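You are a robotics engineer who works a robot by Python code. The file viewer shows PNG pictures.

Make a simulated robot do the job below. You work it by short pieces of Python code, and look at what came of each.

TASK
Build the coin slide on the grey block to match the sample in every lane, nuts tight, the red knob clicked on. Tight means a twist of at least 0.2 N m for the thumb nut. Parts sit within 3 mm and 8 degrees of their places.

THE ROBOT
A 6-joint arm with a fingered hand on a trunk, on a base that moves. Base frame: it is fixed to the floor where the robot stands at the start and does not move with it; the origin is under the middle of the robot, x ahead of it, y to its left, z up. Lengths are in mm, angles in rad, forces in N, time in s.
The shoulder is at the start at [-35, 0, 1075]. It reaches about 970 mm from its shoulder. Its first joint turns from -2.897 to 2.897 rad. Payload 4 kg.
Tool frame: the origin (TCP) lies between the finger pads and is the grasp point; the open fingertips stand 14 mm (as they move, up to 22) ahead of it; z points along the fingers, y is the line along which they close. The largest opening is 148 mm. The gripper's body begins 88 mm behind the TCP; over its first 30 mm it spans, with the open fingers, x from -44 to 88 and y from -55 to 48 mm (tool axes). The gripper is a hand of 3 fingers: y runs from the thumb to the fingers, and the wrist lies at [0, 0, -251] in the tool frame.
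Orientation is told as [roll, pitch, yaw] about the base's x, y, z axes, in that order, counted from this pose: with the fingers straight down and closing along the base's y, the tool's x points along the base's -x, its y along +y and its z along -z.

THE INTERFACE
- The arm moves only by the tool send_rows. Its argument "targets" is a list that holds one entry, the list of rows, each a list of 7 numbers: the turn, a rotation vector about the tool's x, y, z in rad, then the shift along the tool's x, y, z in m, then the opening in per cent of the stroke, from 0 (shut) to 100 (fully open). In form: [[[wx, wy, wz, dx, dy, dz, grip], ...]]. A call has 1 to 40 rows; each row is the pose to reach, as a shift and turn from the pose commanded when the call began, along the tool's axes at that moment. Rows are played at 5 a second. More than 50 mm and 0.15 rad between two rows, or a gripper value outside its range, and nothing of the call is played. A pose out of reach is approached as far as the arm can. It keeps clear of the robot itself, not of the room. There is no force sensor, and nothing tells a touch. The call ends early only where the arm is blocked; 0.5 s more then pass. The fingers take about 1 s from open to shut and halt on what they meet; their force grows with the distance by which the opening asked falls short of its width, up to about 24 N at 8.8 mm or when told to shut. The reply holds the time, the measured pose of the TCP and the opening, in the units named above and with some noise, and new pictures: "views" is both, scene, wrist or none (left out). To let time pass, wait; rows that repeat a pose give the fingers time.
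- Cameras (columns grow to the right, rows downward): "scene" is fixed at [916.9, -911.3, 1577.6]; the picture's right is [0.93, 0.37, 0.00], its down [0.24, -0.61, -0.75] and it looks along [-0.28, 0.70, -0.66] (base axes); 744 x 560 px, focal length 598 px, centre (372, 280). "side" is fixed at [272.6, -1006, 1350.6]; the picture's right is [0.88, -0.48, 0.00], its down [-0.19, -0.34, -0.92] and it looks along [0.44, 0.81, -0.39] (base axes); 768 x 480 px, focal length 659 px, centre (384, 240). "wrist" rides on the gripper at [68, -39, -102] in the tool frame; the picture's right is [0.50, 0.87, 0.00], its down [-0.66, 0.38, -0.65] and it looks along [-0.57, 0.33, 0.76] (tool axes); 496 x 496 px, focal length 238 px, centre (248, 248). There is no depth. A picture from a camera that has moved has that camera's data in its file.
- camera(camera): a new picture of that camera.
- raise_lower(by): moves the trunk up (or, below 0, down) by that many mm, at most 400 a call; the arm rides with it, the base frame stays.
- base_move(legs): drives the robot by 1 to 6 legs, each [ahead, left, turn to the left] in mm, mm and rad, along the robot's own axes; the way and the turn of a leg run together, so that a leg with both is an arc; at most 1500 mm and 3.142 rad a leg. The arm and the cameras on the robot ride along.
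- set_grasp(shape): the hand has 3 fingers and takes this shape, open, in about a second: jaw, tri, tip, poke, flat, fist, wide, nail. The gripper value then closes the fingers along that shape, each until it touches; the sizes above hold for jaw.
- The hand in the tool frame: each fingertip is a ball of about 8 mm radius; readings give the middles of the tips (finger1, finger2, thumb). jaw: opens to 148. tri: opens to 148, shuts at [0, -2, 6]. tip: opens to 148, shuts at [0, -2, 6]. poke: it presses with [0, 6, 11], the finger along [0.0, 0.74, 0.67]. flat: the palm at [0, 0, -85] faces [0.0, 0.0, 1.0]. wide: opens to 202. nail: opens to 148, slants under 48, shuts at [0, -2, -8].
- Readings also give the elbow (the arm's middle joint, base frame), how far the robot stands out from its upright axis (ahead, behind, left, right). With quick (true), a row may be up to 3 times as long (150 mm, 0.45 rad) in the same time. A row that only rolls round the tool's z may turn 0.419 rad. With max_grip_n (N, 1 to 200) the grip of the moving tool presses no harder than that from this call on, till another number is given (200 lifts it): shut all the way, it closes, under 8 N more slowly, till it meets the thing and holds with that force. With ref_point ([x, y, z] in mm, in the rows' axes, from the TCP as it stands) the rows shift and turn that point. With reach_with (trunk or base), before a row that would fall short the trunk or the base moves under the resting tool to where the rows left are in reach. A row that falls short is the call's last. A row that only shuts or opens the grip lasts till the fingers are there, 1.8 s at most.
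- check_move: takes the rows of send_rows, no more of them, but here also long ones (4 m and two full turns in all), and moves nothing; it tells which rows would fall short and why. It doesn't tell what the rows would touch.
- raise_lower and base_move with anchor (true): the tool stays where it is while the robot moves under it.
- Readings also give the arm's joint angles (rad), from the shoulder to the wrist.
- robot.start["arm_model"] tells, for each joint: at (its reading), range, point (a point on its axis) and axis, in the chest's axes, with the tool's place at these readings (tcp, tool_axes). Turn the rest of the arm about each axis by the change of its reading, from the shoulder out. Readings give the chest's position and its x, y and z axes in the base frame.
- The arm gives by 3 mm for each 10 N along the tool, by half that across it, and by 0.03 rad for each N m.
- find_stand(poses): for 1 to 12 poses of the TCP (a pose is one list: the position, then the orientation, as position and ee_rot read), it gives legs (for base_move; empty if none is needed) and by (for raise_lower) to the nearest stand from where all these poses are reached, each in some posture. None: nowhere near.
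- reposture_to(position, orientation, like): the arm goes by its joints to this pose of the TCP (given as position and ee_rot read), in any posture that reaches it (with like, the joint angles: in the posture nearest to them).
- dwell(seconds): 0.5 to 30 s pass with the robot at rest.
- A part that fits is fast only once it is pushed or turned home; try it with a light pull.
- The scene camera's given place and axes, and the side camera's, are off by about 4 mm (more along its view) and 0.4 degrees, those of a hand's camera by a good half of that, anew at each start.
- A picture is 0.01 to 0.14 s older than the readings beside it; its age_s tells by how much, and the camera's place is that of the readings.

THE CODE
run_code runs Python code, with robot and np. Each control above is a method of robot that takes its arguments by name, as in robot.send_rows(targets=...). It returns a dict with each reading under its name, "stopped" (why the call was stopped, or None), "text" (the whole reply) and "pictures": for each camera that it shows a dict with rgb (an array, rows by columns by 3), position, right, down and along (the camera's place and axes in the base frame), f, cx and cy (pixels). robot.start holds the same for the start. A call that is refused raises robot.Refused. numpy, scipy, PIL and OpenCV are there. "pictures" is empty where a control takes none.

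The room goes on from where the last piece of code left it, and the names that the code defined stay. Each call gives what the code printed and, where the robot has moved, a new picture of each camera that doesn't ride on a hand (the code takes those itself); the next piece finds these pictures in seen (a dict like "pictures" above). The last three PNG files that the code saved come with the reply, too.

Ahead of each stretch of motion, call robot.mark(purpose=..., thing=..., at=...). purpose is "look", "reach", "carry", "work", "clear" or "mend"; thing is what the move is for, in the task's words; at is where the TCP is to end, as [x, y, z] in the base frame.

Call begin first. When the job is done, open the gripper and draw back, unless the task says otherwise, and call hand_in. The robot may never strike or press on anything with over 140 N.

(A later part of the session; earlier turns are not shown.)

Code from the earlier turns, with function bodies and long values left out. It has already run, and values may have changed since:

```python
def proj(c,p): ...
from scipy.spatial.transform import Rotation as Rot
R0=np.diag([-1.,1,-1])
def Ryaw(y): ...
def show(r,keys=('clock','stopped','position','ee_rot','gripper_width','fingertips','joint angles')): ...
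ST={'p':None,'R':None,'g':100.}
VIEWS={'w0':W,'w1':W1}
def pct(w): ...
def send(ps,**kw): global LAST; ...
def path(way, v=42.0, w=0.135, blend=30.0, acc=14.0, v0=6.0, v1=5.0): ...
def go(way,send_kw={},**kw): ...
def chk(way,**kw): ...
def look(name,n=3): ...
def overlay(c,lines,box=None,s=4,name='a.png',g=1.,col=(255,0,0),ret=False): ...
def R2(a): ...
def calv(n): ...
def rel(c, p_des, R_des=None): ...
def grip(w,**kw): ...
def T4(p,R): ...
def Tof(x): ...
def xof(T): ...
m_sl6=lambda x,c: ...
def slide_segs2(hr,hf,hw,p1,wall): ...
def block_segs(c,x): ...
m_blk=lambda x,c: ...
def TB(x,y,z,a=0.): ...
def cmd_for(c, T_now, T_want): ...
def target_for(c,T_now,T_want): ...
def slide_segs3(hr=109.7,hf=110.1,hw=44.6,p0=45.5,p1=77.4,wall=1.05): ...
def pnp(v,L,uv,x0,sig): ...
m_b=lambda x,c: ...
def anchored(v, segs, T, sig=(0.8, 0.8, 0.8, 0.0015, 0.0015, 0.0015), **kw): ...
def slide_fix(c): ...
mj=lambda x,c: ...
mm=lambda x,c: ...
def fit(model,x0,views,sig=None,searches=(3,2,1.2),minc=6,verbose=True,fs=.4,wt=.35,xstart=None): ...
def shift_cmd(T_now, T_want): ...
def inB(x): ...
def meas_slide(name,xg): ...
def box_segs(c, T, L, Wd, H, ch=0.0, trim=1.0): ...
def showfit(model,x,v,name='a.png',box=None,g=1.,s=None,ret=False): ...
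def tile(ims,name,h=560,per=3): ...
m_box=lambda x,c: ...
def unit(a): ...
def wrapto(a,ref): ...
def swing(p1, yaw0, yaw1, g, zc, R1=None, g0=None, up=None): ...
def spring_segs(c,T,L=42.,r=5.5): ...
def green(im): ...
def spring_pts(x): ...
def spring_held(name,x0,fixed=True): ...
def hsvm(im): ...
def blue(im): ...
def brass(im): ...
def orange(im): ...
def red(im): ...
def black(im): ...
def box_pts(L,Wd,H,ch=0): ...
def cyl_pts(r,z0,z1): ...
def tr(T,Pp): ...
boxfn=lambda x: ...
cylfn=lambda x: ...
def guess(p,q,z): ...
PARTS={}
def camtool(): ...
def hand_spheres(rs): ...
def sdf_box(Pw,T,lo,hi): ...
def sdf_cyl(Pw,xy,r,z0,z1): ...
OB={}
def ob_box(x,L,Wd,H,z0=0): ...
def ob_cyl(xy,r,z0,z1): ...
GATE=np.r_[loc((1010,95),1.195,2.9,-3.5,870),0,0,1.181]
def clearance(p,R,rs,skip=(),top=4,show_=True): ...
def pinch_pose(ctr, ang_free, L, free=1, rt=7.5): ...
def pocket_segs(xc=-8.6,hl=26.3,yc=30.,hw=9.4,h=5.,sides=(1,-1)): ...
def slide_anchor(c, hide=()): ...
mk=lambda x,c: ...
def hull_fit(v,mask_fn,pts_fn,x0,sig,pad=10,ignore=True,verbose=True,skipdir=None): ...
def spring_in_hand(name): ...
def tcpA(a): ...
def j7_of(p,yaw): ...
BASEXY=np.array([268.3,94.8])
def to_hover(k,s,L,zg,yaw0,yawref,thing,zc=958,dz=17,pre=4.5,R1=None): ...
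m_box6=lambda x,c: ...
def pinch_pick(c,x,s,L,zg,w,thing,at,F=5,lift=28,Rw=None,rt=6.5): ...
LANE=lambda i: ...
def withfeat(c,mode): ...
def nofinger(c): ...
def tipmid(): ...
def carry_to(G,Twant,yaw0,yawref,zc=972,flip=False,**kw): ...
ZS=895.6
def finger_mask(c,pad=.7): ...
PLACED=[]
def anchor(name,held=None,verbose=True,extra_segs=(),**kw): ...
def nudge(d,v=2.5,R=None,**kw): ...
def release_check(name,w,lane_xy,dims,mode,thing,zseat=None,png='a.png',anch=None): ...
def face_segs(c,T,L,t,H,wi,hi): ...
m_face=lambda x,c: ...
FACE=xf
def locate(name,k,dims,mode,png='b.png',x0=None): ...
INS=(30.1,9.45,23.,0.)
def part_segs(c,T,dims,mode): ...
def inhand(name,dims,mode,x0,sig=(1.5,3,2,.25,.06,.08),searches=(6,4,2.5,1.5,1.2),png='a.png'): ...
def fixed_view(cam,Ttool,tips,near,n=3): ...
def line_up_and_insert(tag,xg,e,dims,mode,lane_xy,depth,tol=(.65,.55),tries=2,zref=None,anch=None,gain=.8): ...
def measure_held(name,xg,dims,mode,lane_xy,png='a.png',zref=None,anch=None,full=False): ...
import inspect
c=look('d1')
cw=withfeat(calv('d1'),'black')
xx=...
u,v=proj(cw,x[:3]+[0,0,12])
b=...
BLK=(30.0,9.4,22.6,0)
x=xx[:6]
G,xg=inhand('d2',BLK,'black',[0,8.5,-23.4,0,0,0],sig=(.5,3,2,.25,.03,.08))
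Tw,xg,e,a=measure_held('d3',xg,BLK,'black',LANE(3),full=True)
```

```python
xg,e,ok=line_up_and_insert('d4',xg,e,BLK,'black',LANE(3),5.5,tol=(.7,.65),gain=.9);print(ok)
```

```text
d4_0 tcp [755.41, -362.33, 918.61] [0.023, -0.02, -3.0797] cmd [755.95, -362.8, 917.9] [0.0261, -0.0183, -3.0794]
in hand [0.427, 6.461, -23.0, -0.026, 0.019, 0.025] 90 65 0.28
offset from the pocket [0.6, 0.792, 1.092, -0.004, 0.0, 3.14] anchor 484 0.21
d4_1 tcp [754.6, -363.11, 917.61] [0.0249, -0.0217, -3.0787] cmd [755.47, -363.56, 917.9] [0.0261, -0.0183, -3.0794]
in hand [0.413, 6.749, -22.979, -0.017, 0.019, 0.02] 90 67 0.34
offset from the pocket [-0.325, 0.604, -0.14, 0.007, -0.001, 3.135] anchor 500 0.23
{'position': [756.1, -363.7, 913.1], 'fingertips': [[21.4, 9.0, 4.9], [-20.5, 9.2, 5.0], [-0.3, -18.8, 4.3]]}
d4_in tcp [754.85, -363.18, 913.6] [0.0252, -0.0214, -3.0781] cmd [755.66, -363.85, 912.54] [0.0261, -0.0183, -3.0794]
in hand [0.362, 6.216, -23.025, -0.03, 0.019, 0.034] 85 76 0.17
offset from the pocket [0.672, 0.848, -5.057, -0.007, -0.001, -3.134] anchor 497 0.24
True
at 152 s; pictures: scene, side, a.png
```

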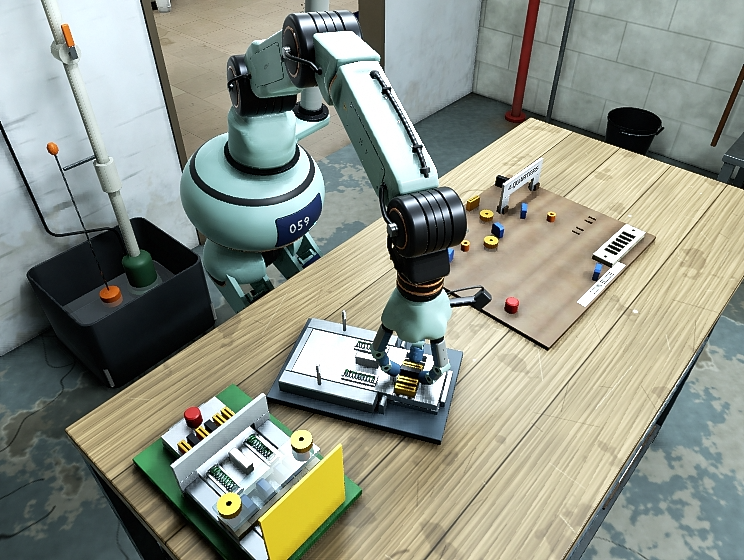

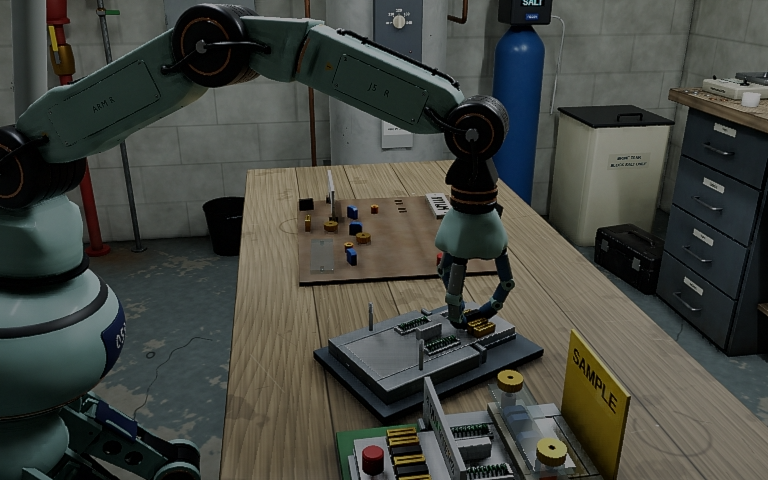

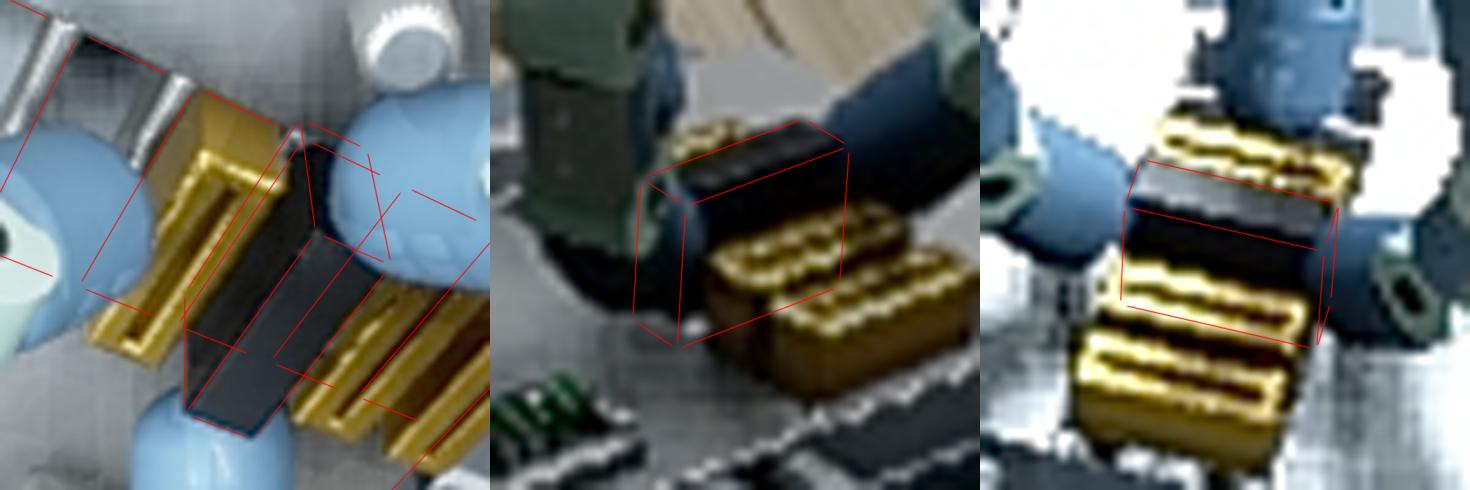

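```python
r=release_check('d5',38,LANE(3),BLK,'black','blank insert in lane 3')
PLACED.append((TB(*LANE(3),ZS-12),BLK)); OB['L3']=ob_box(xof(PLACED[-1][0]),30,10,23)
print(FACE,GATE)
x=PARTS['blkB']
for s in (1,-1):
    pg,yw,rc=pinch_pose([*x[:2],896],x[5]+s*np.pi/2,30.1,free=2,rt=6.5);print(s,pg,yw,j7_of(pg,yw),np.linalg.norm(pg[:2]-BASEXY));clearance(pg,Ryaw(yw),rc+4.5,skip=('blkB','board'))
x=PARTS['insB']
for s in (1,-1):
    pg,yw,rc=pinch_pose([*x[:2],896],x[5]+s*np.pi/2,30.1,free=2,rt=6.5);print(s,pg,yw,j7_of(pg,yw));clearance(pg,Ryaw(yw),rc+4.5,skip=('insB','board'))
```

```text
{'position': [756.1, -363.7, 913.3], 'gripper_width': 39.8, 'fingertips': [[23.8, 14.2, 5.6], [-23.7, 14.5, 6.5], [0.1, -26.3, 6.6]]}
d5 tcp [754.77, -363.15, 913.68] [0.0252, -0.0212, -3.0783] cmd [755.66, -363.85, 912.54] [0.0261, -0.0183, -3.0794]
seat offset [0.07, -0.32, 1.66, 0.0, -0.0, -0.0]
[804.6 188.3 870.    0.    0.    1.2 143.    6.7  71.   46.1  37.4] [1014.3   96.4  870.     0.     0.     1.2]
1 [764.6 238.7 896. ] -3.223190967430069 1.895412986533444 516.7198112403657
[(-11.1, 'face', 'f1'), (64.2, 'pawlC', 'f1'), (72.6, 'insB', 'f2'), (94.4, 'spB', 'f1')]
-1 [762.5 213.9 896. ] -6.364783621019862 4.991247858447606 508.3971262303639
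[(-3.0, 'face', 'f2'), (36.5, 'insB', 'th'), (56.4, 'pawlC', 'th'), (58.9, 'nutB', 'th')]
1 [712.4 129.4 896. ] -2.050034319176694 0.5178756520541807
[(17.8, 'face', 'f1'), (22.2, 'nutB', 'f2'), (45.3, 'cover', 'f2'), (60.9, 'pawlC', 'f1')]
-1 [734.5 118.  896. ] -5.191626972766487 3.6312801421033463
[(-4.0, 'nutB', 'th'), (13.2, 'face', 'th'), (34.3, 'pawlB', 'th'), (46.4, 'pawlC', 'th')]
at 153 s; pictures: scene, side, a.png
```

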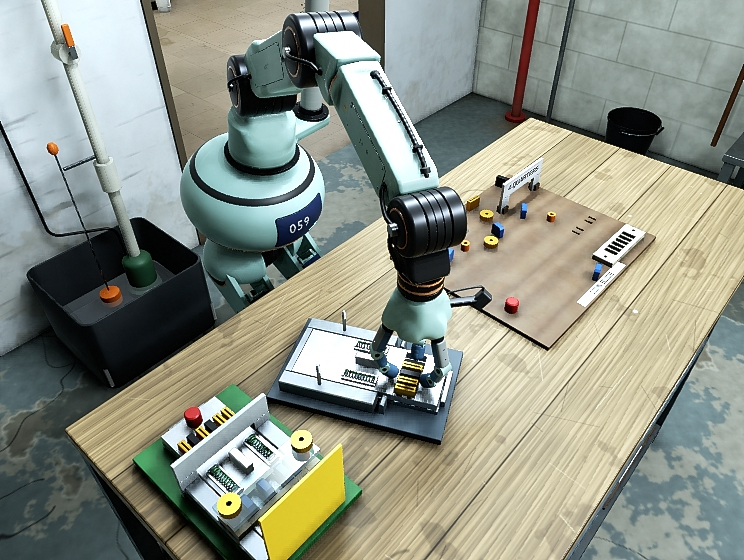

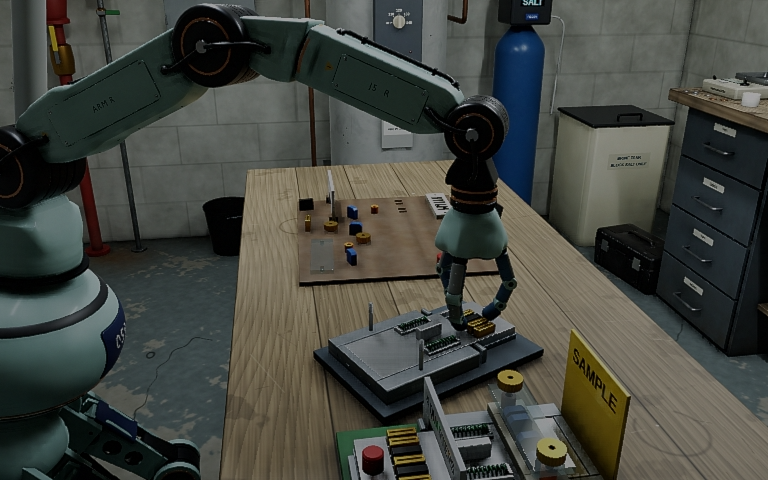

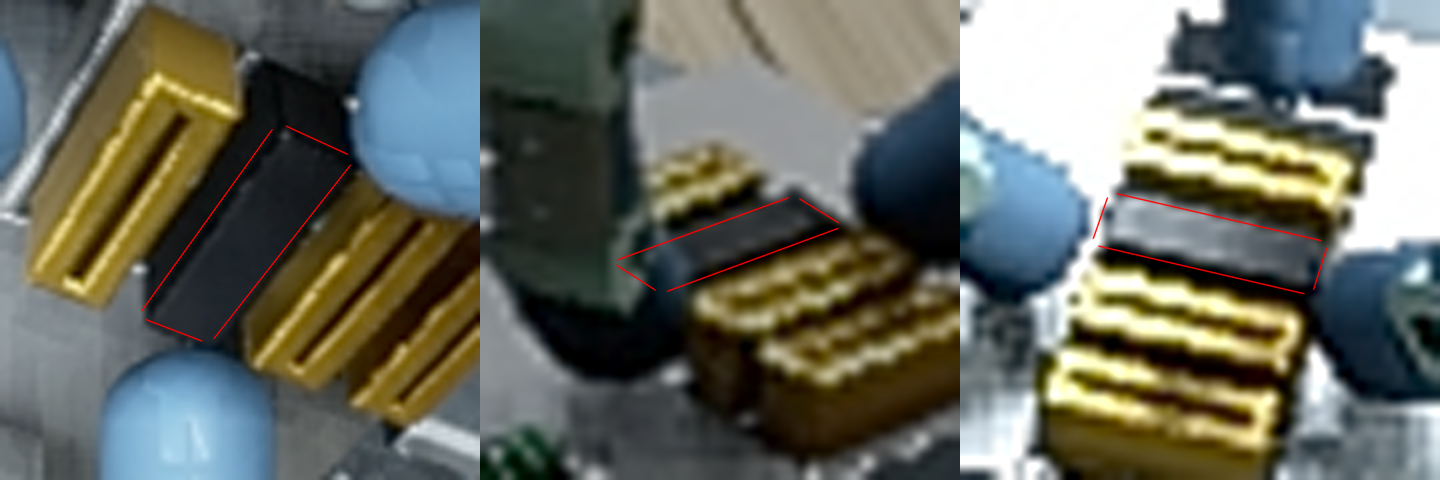

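```python
def lean_pose(x,s,L,zg,lean,pitch=0.,rt=6.5):
    pg,yw,rc=pinch_pose([*x[:2],zg],x[5]+s*np.pi/2,L,free=2,rt=rt);R=Ryaw(yw)
    piv=np.r_[x[:2],zg-5.]   # middle between the two tips
    yv=R[:,1];xv=R[:,0]
    # lean the hand's top toward its +y (fingers' side): about the pinch line
    ax=np.cross([0,0,1.],yv);Q=Rot.from_rotvec(ax*lean).as_matrix()
    Q=Rot.from_rotvec(np.cross([0,0,1.],xv)*pitch).as_matrix()@Q
    return piv+Q@(pg-piv),Q@R,rc,yw
x=PARTS['blkB']
for lean in (0,.15,.26,.35):
    for pitch in (0,.06,.1):
        p,R,rc,yw=lean_pose(x,-1,30.1,896,lean,pitch);print(lean,pitch,end=' ');clearance(p,R,rc+3.5,skip=('blkB',),top=3)
print('place')
x5=xof(TB(*LANE(5),ZS-5.5))
for with6 in (0,1):
    if with6: OB['L6']=ob_box(xof(TB(*LANE(6),ZS-12)),30,10,23)
    for s in (-1,1):
        for lean in (0,.15,.26):
            p,R,rc,yw=lean_pose(x5,s,30.1,ZS-5.5+24,lean,0);p=p+R[:,1]*3.5;print(with6,s,lean,end=' ');clearance(p,R,[22.5,22.5,19],top=4)
del OB['L6']
```

```text
0 0 [(-2.8, 'face', 'f2'), (12.0, 'board', 'f1'), (37.0, 'insB', 'th')]
0 0.06 [(0.1, 'face', 'f2'), (10.5, 'board', 'f1'), (36.5, 'insB', 'th')]
0 0.1 [(2.2, 'face', 'f2'), (9.6, 'board', 'f1'), (36.2, 'insB', 'th')]
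0.15 0 [(-0.8, 'face', 'f2'), (11.7, 'board', 'f1'), (43.0, 'insB', 'th')]
0.15 0.06 [(1.9, 'face', 'f2'), (10.3, 'board', 'f1'), (42.5, 'insB', 'th')]
0.15 0.1 [(3.8, 'face', 'f2'), (9.3, 'board', 'f1'), (42.1, 'insB', 'th')]
0.26 0 [(0.7, 'face', 'f2'), (11.6, 'board', 'f1'), (46.9, 'insB', 'th')]
0.26 0.06 [(3.2, 'face', 'f2'), (10.1, 'board', 'f1'), (46.5, 'insB', 'th')]
0.26 0.1 [(5.0, 'face', 'f2'), (9.1, 'board', 'f1'), (46.2, 'insB', 'th')]
0.35 0 [(1.7, 'face', 'f2'), (11.5, 'board', 'f1'), (49.9, 'insB', 'th')]
0.35 0.06 [(4.2, 'face', 'f2'), (10.0, 'board', 'f1'), (49.4, 'insB', 'th')]
0.35 0.1 [(5.8, 'face', 'f2'), (9.0, 'board', 'f1'), (49.0, 'insB', 'th')]
place
0 -1 0 [(-6.5, 'L3', 'th'), (-2.1, 'L2', 'th'), (1.1, 'L4', 'th'), (4.5, 'slide', 'f1')]
0 -1 0.15 [(-2.3, 'L3', 'th'), (1.9, 'L2', 'th'), (2.5, 'L4', 'th'), (4.2, 'slide', 'f1')]
0 -1 0.26 [(0.7, 'L3', 'th'), (3.9, 'L4', 'f2'), (3.9, 'slide', 'f1'), (5.1, 'L2', 'th')]
0 1 0 [(0.2, 'L4', 'f2'), (4.1, 'post', 'f1'), (4.5, 'slide', 'f1'), (10.3, 'spring1', 'f2')]
0 1 0.15 [(0.1, 'L4', 'f2'), (2.4, 'post', 'f1'), (4.2, 'slide', 'f1'), (10.1, 'spring1', 'f2')]
0 1 0.26 [(-0.2, 'L4', 'f1'), (0.9, 'post', 'f1'), (3.9, 'slide', 'f1'), (9.8, 'handle', 'f2')]
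1 -1 0 [(-6.5, 'L3', 'th'), (-2.1, 'L2', 'th'), (0.2, 'L6', 'f1'), (1.1, 'L4', 'th')]
1 -1 0.15 [(-2.3, 'L3', 'th'), (0.1, 'L6', 'f1'), (1.9, 'L2', 'th'), (2.5, 'L4', 'th')]
1 -1 0.26 [(-0.2, 'L6', 'f1'), (0.7, 'L3', 'th'), (3.9, 'L4', 'f2'), (3.9, 'slide', 'f1')]
1 1 0 [(0.2, 'L4', 'f2'), (1.1, 'L6', 'th'), (4.1, 'post', 'f1'), (4.5, 'slide', 'f1')]
1 1 0.15 [(0.1, 'L4', 'f2'), (2.4, 'post', 'f1'), (2.5, 'L6', 'th'), (4.2, 'slide', 'f1')]
1 1 0.26 [(-0.2, 'L4', 'f1'), (0.9, 'post', 'f1'), (3.9, 'L6', 'f2'), (3.9, 'slide', 'f1')]
at 153 s; pictures: none, as the robot has not moved
```

```python
x=PARTS['blkB'];pg,Rg,rc,yw=lean_pose(x,-1,30.1,895,.26,.06);yw=wrapto(yw,0)
nf=np.array([-.93,.367,0]);ph=pg+[0,0,21]+7*nf
robot.mark(purpose='reach',thing='blank insert for lane 5',at=pg.round(1).tolist())
way=swing(ph,-3.08,yw,pct(2*(rc+3.5-8)),985,Rg)
ps=path(way,v1=3);print(len(ps),min((clearance(p,R,g*1.48/2+8,skip=('L1','L2','L3','L4','slide','post'),show_=False)[0] for p,R,g in ps[2:])))
chk(way,v1=3)
```

```text
31 (10.3, 'blkB', 'f2')
31 every row is in reach
fingertips at the last pose, as now bent (base frame): [[734.0, 232.0, 909.0], [781.0, 228.0, 911.0], [754.0, 190.0, 920.0]]
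at 153 s; pictures: scene, side
```

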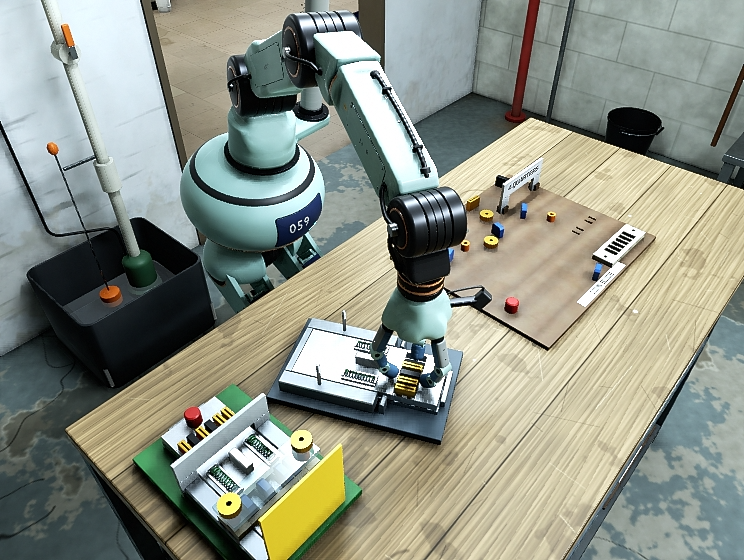

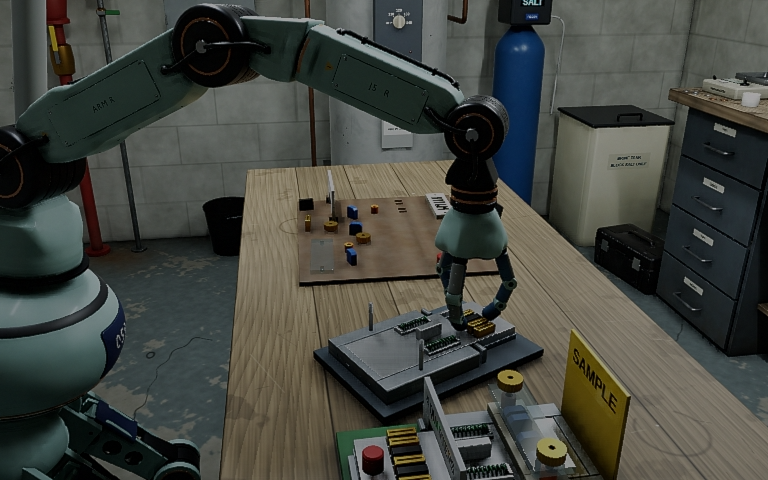

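```python
r=go(way,v1=3);show(r)
c=look('e1');x=locate('e1','blkB',BLK,'black')
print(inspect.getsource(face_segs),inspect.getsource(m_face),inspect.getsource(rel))
a=calv('e1')
overlay(a,[[A,B] for A,B,p in m_face(FACE,a) if p is not None],box=(0,0,496,496),s=2,g=.8)
```

```text
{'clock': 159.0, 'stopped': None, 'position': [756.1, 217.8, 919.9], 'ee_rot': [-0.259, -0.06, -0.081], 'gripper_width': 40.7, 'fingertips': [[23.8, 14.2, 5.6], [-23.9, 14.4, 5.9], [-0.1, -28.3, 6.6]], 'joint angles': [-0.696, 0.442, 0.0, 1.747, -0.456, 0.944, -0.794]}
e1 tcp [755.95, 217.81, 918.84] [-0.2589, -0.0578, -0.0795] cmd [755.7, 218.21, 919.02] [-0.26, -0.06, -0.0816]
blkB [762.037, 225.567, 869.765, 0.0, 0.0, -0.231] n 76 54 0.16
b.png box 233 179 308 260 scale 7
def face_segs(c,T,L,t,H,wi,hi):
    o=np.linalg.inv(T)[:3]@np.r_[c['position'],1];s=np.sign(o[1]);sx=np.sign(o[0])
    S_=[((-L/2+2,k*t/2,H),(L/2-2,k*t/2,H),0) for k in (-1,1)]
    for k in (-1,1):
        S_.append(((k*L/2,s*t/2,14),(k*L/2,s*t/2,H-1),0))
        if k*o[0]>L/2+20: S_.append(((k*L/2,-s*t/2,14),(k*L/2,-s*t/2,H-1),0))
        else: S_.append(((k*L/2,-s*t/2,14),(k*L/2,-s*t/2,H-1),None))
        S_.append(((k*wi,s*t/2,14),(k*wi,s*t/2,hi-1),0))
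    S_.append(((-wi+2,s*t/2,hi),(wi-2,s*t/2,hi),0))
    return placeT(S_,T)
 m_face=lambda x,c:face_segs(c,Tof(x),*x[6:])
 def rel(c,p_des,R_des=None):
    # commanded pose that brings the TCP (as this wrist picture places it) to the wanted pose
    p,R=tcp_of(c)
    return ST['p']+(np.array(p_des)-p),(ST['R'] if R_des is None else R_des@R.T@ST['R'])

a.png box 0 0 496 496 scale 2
at 159 s; pictures: scene, side, b.png, a.png
```

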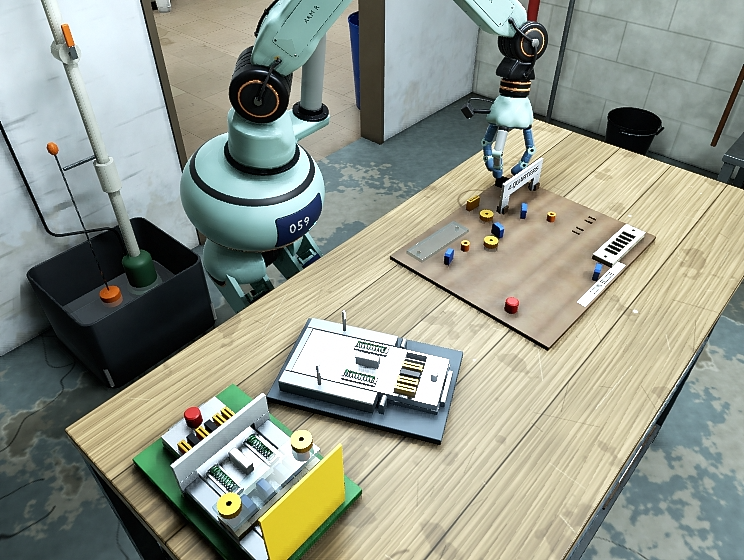

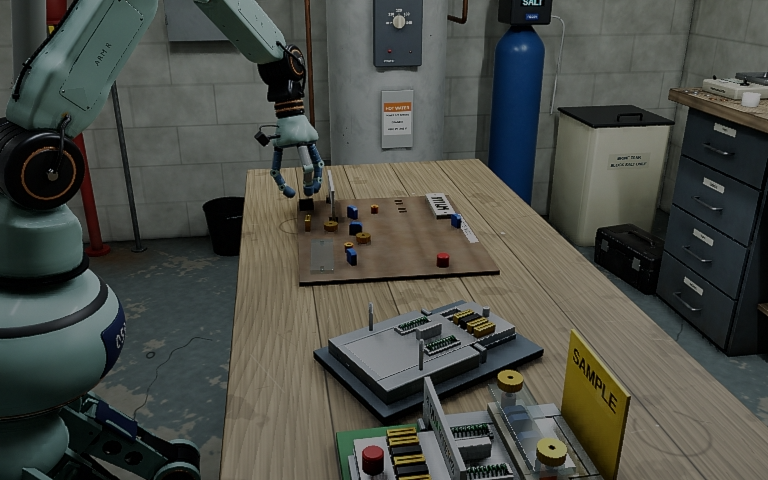

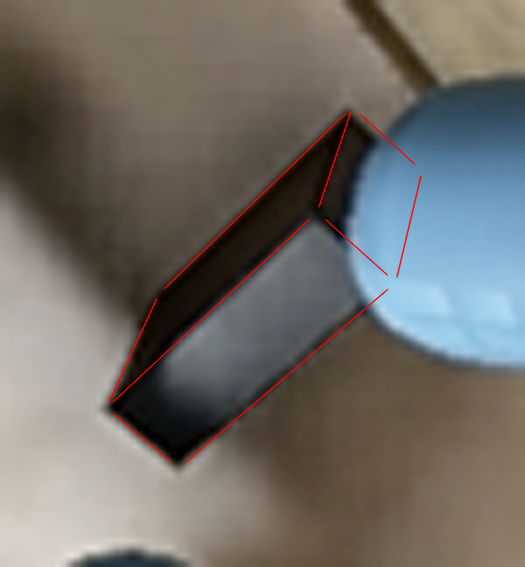

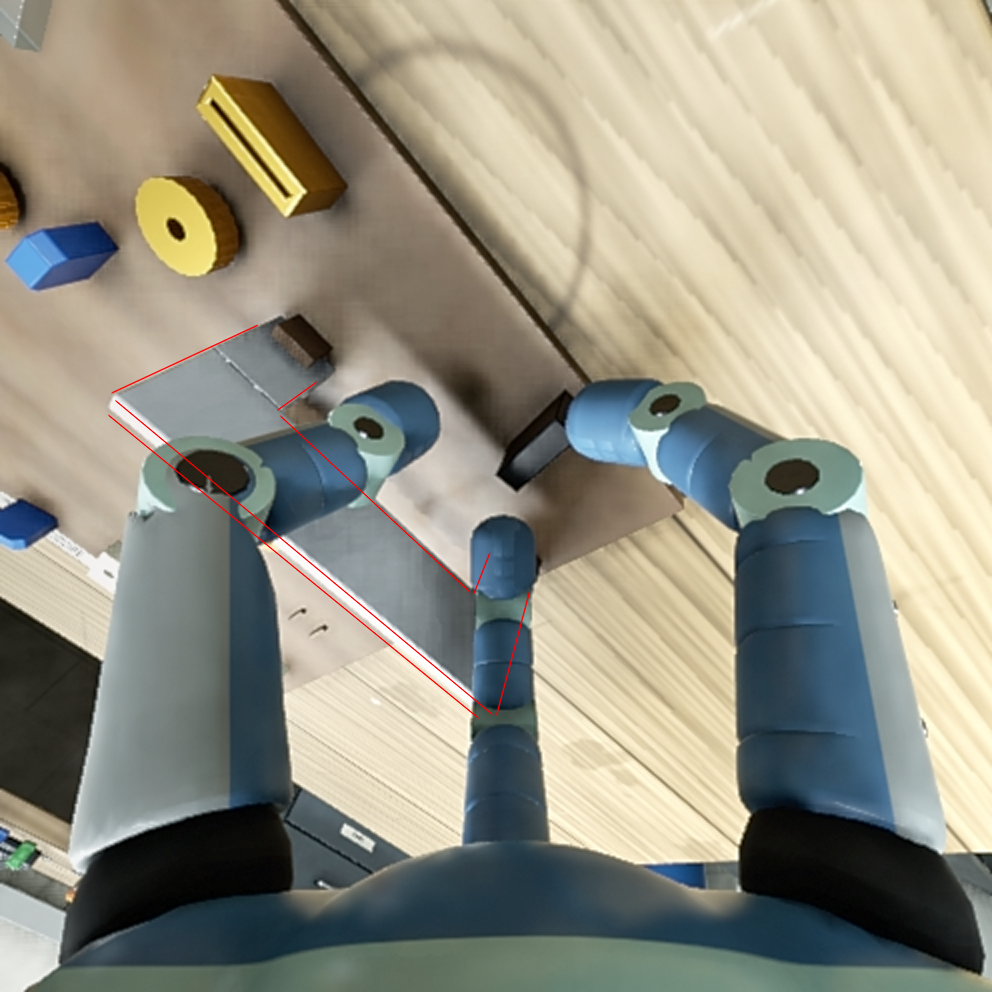

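```python
x=locate('e1','blkB',BLK,'black',x0=x)
xf=fit(m_face,FACE,['e1'],sig=[2,2,0,0,0,.02,1,1,1,1,1],searches=(3,2,1.2))
OB['face']=ob_box(xf[:6],xf[6],xf[7],xf[8])
xi=locate('e1','insB',INS,'brass',png='c.png')
for lean in (.26,.33):
    for pitch in (.06,.1):
        p,R,rc,yw=lean_pose(x,-1,30.1,895,lean,pitch);print(lean,pitch,end=' ');clearance(p,R,40.7/2+8,skip=('blkB',),top=3)
p,R,rc,yw=lean_pose(x,-1,30.1,895,.26,.08);print(rc)
OB['blkB']=ob_box(x,30,9.4,22.6)
for t in (0,.25,.5,.75,1):
    clearance(p+t*np.array([0,0,20]),R,40.7/2+8,top=3)
```

```text
blkB [761.966, 225.584, 869.667, 0.0, 0.0, -0.234] n 75 56 0.13
b.png box 233 179 308 259 scale 7
fit [803.453, 189.893, 870.0, 0.0, 0.0, 1.194, 142.786, 6.507, 70.533, 46.192, 37.208] sd [0.668, 0.662, 0.0, 0.0, 0.0, 0.003, 0.887, 0.226, 0.532, 0.522, 0.743] n 201 med px 0.11
insB [723.103, 121.569, 869.794, 0.0, 0.0, 1.112] n 148 103 0.22
c.png box 83 22 188 123 scale 7
0.26 0.06 [(-2.3, 'face', 'f2'), (9.1, 'board', 'f1'), (43.1, 'insB', 'th')]
0.26 0.1 [(-0.4, 'face', 'f2'), (8.1, 'board', 'f1'), (42.9, 'insB', 'th')]
0.33 0.06 [(-1.9, 'face', 'f2'), (9.0, 'board', 'f1'), (45.4, 'insB', 'th')]
0.33 0.1 [(-0.2, 'face', 'f2'), (8.0, 'board', 'f1'), (45.2, 'insB', 'th')]
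24.883796602072874
[(-1.3, 'face', 'f2'), (1.4, 'blkB', 'f1'), (8.6, 'board', 'f1')]
[(-1.3, 'face', 'f2'), (1.4, 'blkB', 'f1'), (13.6, 'board', 'f1')]
[(0.2, 'face', 'f2'), (2.3, 'blkB', 'f1'), (18.6, 'board', 'f1')]
[(2.8, 'face', 'f2'), (5.2, 'blkB', 'f1'), (23.6, 'board', 'f1')]
[(4.1, 'face', 'f2'), (9.1, 'blkB', 'f1'), (28.6, 'board', 'f1')]
at 159 s; pictures: b.png, c.png
```

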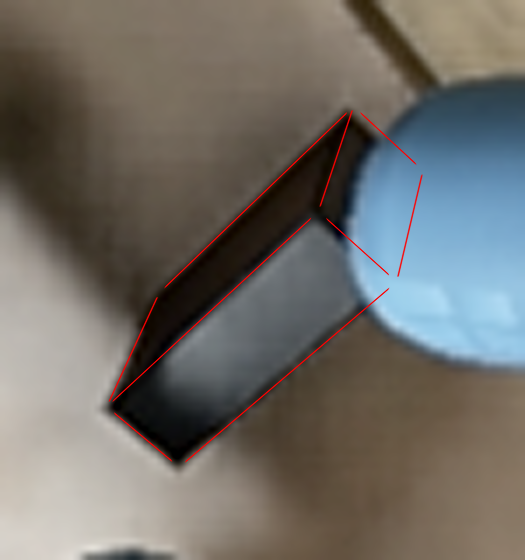

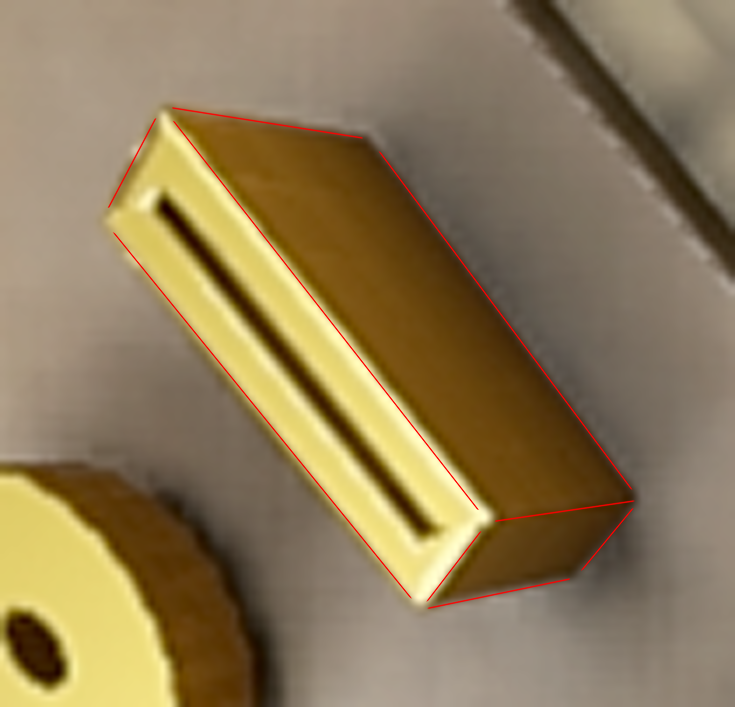

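```python
xb=x.copy()
for dy in (.1,.13):
    for pitch in (.08,.1):
        x2=xb.copy();x2[5]+=dy
        p,R,rc,yw=lean_pose(x2,-1,30.1,895,.26,pitch);print(dy,pitch,end=' ');clearance(p,R,40.7/2+8,top=3)
x2=xb.copy();x2[5]+=.12
pg,Rg,rc,yw=lean_pose(x2,-1,30.1,895,.26,.09)
c=VIEWS['e1'];pd,Rd=rel(c,pg,Rg)
way=[(pd+[0,0,11]+.5*nf,Rd,ST['g']),(pd,Rd,ST['g'])]
ps=path(way,v=6,blend=4,v1=3)
for p,R,g in ps: clearance(p,R,40.7/2+8,top=3)
```

```text
0.1 0.08 [(1.3, 'blkB', 'f2'), (2.0, 'face', 'f2'), (8.6, 'board', 'f1')]
0.1 0.1 [(1.3, 'blkB', 'f2'), (2.9, 'face', 'f2'), (8.1, 'board', 'f1')]
0.13 0.08 [(1.2, 'blkB', 'f2'), (3.1, 'face', 'f2'), (8.6, 'board', 'f1')]
0.13 0.1 [(1.2, 'blkB', 'f2'), (4.0, 'face', 'f2'), (8.1, 'board', 'f1')]
[(7.4, 'blkB', 'f2'), (9.7, 'face', 'f2'), (24.6, 'board', 'f1')]
[(3.5, 'blkB', 'f1'), (5.8, 'face', 'f2'), (19.1, 'board', 'f1')]
[(1.6, 'blkB', 'f2'), (3.9, 'face', 'f2'), (13.8, 'board', 'f1')]
[(0.9, 'blkB', 'f2'), (3.6, 'face', 'f2'), (11.1, 'board', 'f1')]
[(0.9, 'blkB', 'f2'), (3.5, 'face', 'f2'), (8.5, 'board', 'f1')]
at 159 s; pictures: none, as the robot has not moved
```

```python
way=[(pd+[0,0,13],Rd,ST['g']),(pd,Rd,ST['g'])]
r=go(way,v=6,blend=4,v1=2.5,send_kw=dict(views='none'));show(r,('position','fingertips'))
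r=grip(27,max_grip_n=5,views='none');show(r,('gripper_width','fingertips'))
robot.mark(purpose='carry',thing='blank insert for lane 5',at=TB(*LANE(5),ZS+18)[:3,3].round(1).tolist())
p0=ST['p'].copy();r=send([(p0,Rd,ST['g'])]+[(p0+[0,0,z]+nf*z*.25,Rd,ST['g']) for z in (4,11,19,25,28)]);show(r)
del OB['blkB']
G0=np.linalg.inv(T4(pg,Rg))@Tof(xb);xg0=xof(np.linalg.inv(T4([0,0,0],R0))@G0)+[0,-4,2.5,0,0,0];print(xg0.round(3))
look('e2');G,xg=inhand('e2',BLK,'black',xg0,sig=(1,3,2,.25,.06,.1))
```

```text
{'position': [761.6, 214.8, 899.7], 'fingertips': [[23.8, 14.2, 5.6], [-23.9, 14.4, 5.9], [-0.1, -28.3, 6.6]]}
{'gripper_width': 33.2, 'fingertips': [[21.7, 9.9, 5.0], [-21.0, 10.2, 5.1], [0.2, -19.6, 3.9]]}
{'clock': 167.5, 'stopped': None, 'position': [754.5, 217.9, 925.8], 'ee_rot': [-0.264, -0.089, -0.114], 'gripper_width': 33.2, 'fingertips': [[21.7, 9.9, 5.0], [-21.0, 10.2, 5.1], [0.2, -19.6, 3.9]], 'joint angles': [-0.707, 0.422, 0.0, 1.763, -0.478, 0.942, -0.733]}
[ -1.8  13.6 -22.1   0.2   0.1  -0.1]
e2 tcp [753.09, 217.44, 926.71] [-0.2646, -0.0895, -0.1128] cmd [753.27, 217.96, 926.17] [-0.261, -0.0922, -0.1157]
in hand [-1.667, 12.245, -23.004, 0.232, 0.097, -0.078] [0.797, 0.427, 1.006, 0.01, 0.033, 0.017] 77 69 0.14
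a.png box 226 186 305 275 scale 8
at 170 s; pictures: scene, side, a.png
```

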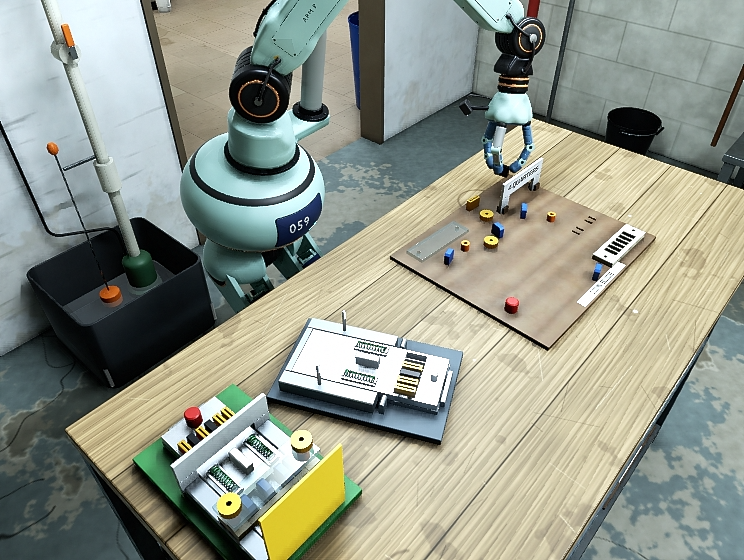

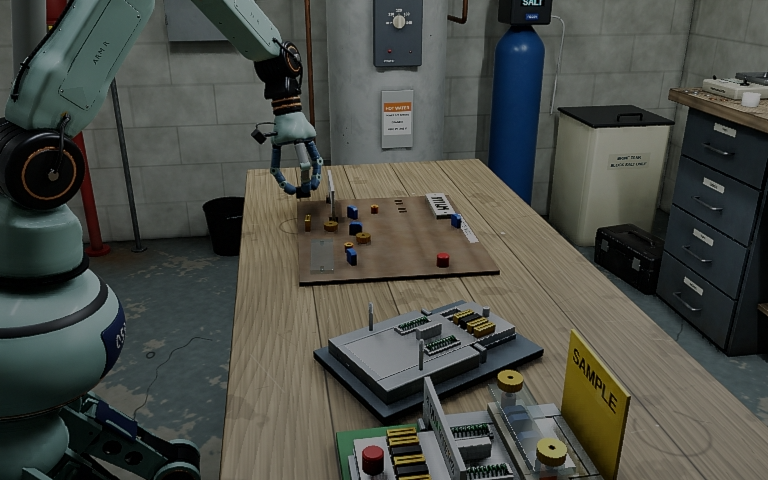

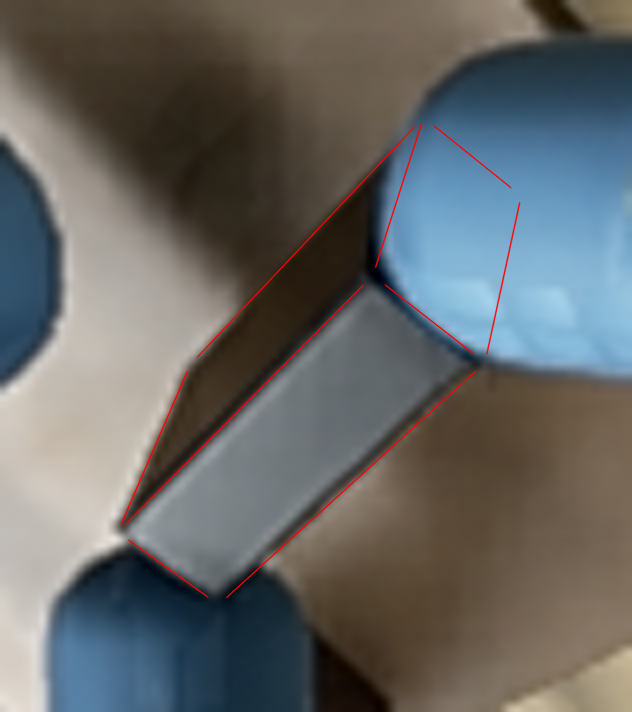

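```python
T=TB(*LANE(5),ZS-4.5)@np.linalg.inv(G);clearance(T[:3,3],T[:3,:3],[24,23.5,19.6],top=6)
yaw=carry_to(G,TB(*LANE(5),ZS+3),-0.11,0.1,zc=975)
look('e3');Tw,xg,e,a=measure_held('e3',xg,BLK,'black',LANE(5),full=True)
```

```text
[(0.6, 'L3', 'th'), (2.6, 'slide', 'f1'), (3.6, 'L4', 'th'), (5.0, 'spring1', 'f1'), (5.3, 'L2', 'th'), (15.6, 'L1', 'th')]
to [ 754.4 -349.   923.9] [-0.239, -0.076, 0.186]
{'clock': 176.7, 'stopped': None, 'position': [755.6, -349.8, 924.5], 'ee_rot': [-0.235, -0.073, 0.185], 'gripper_width': 33.1, 'fingertips': [[21.7, 9.9, 5.0], [-21.0, 10.2, 5.1], [0.2, -19.6, 3.9]], 'joint angles': [0.424, 0.614, 0.0, 1.356, -0.03, 0.787, -2.436]}
e3 tcp [755.09, -348.67, 923.57] [-0.2357, -0.0737, 0.1858] cmd [754.36, -349.0, 923.9] [-0.239, -0.076, 0.1861]
in hand [-1.66, 12.358, -22.994, 0.232, 0.096, -0.073] 70 46 0.3
offset from the pocket [1.394, -0.725, 3.796, 0.003, 0.003, 0.005] anchor 423 0.12
at 183 s; pictures: scene, side, a.png
```

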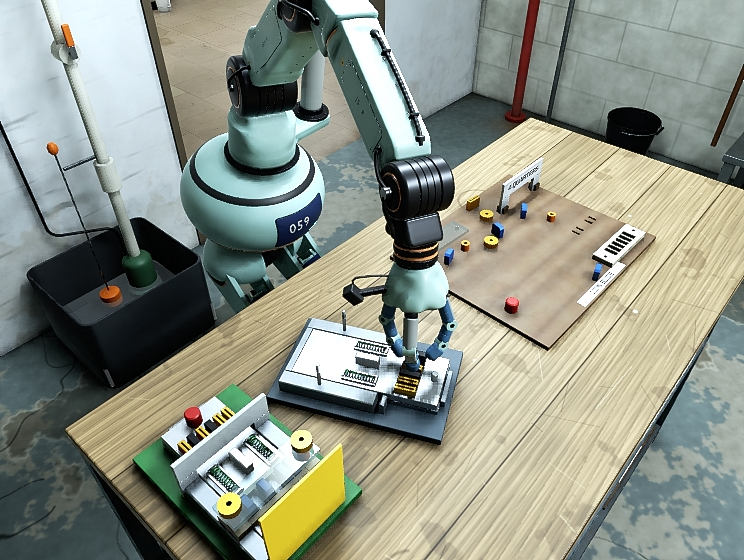

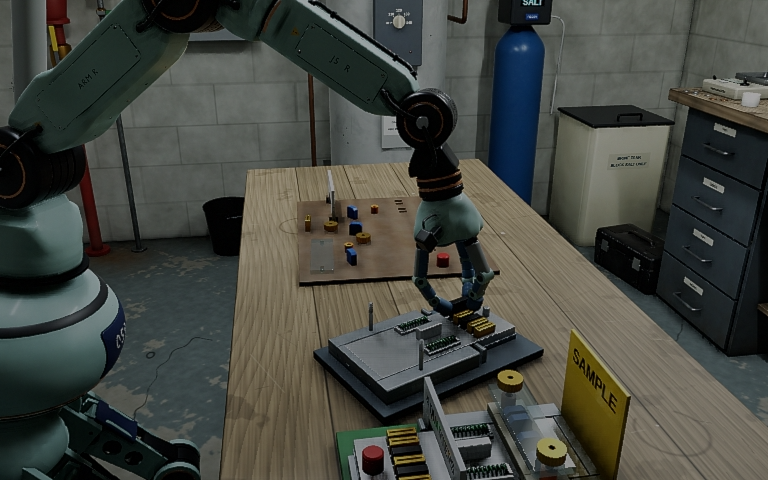

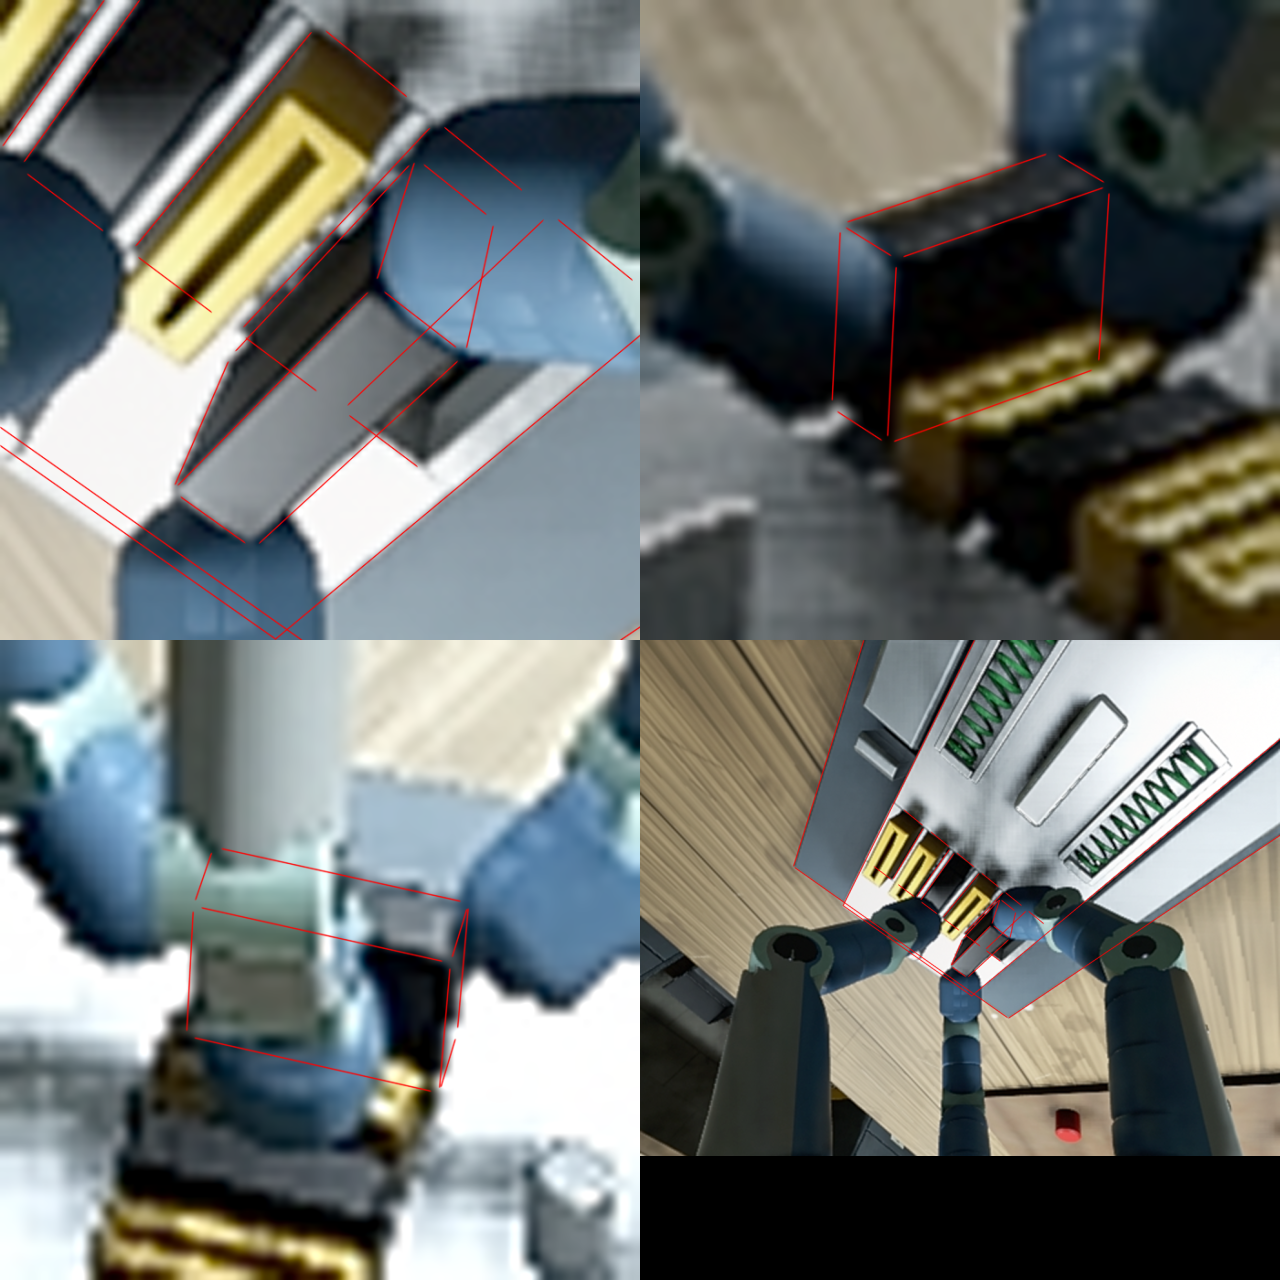

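```python
xg,e,ok=line_up_and_insert('e4',xg,e,BLK,'black',LANE(5),4.5,tol=(.7,.65),gain=.85);print(ok)
```

```text
e4_0 tcp [753.8, -348.79, 921.82] [-0.2353, -0.0747, 0.1852] cmd [753.13, -348.49, 921.21] [-0.239, -0.076, 0.1861]
in hand [-1.661, 12.377, -22.977, 0.233, 0.097, -0.074] 68 45 0.3
offset from the pocket [-0.312, -0.179, 1.138, 0.005, 0.003, 0.004] anchor 440 0.14
{'position': [754.6, -348.8, 915.4], 'fingertips': [[21.7, 9.9, 5.0], [-21.0, 10.2, 5.1], [0.2, -19.6, 3.9]]}
e4_in tcp [753.69, -348.8, 915.14] [-0.2356, -0.0737, 0.1858] cmd [753.28, -348.39, 915.57] [-0.239, -0.076, 0.1861]
in hand [-1.674, 12.184, -23.015, 0.225, 0.097, -0.076] 76 58 0.23
offset from the pocket [-0.312, -0.343, -4.445, -0.003, 0.003, 0.002] anchor 416 0.13
True
at 200 s; pictures: scene, side, a.png
```

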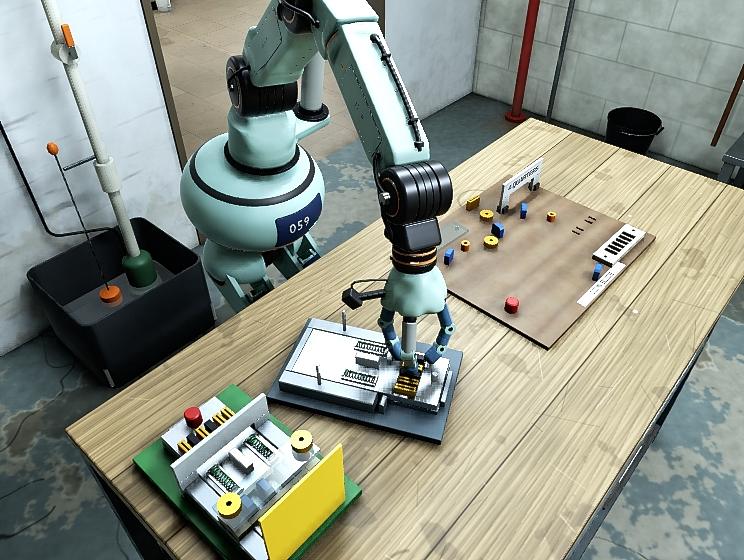

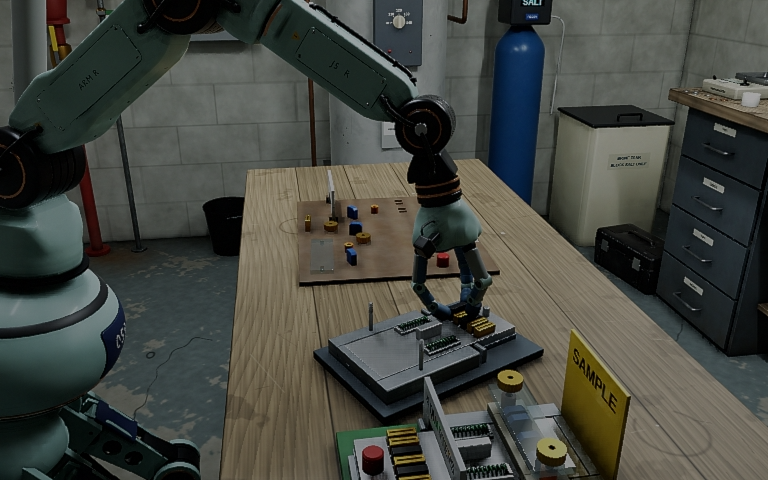

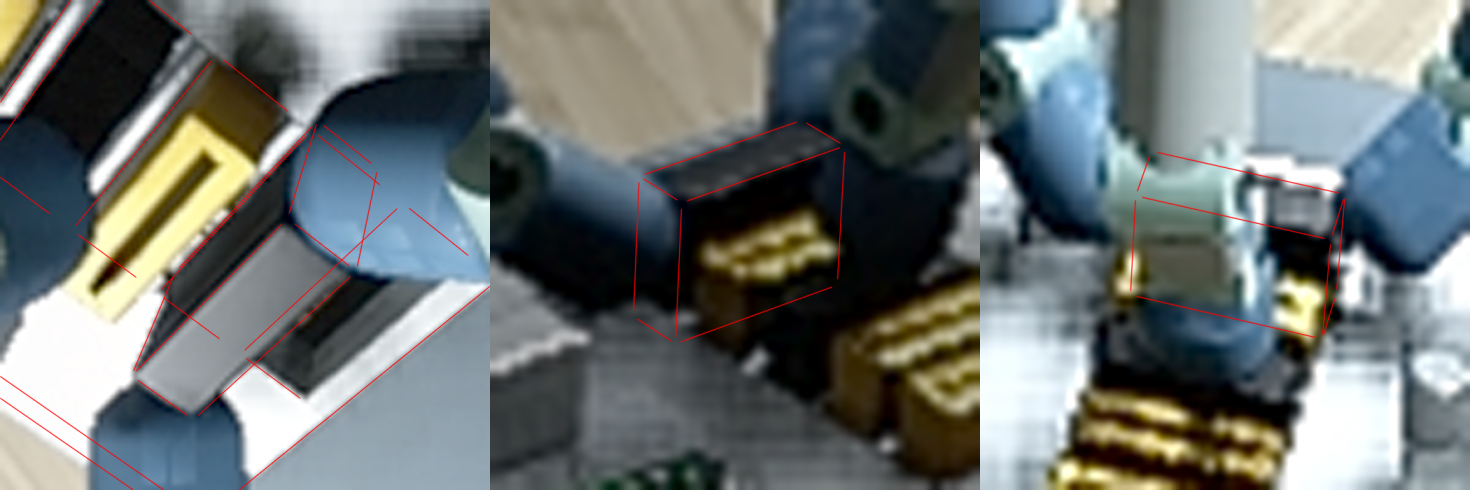

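```python
r=release_check('e5',39,LANE(5),BLK,'black','blank insert in lane 5')
PLACED.append((TB(*LANE(5),ZS-12),BLK)); OB['L5']=ob_box(xof(PLACED[-1][0]),30,10,23)
```

```text
{'position': [754.7, -348.9, 915.8], 'gripper_width': 38.6, 'fingertips': [[24.0, 14.0, 6.2], [-24.5, 13.8, 6.2], [-0.4, -27.5, 6.0]]}
e5 tcp [753.7, -348.8, 915.15] [-0.2356, -0.0737, 0.1857] cmd [753.28, -348.39, 915.57] [-0.239, -0.076, 0.1861]
seat offset [0.17, 0.17, 1.57, -0.0, 0.01, -0.0]
at 202 s; pictures: scene, side, a.png
```

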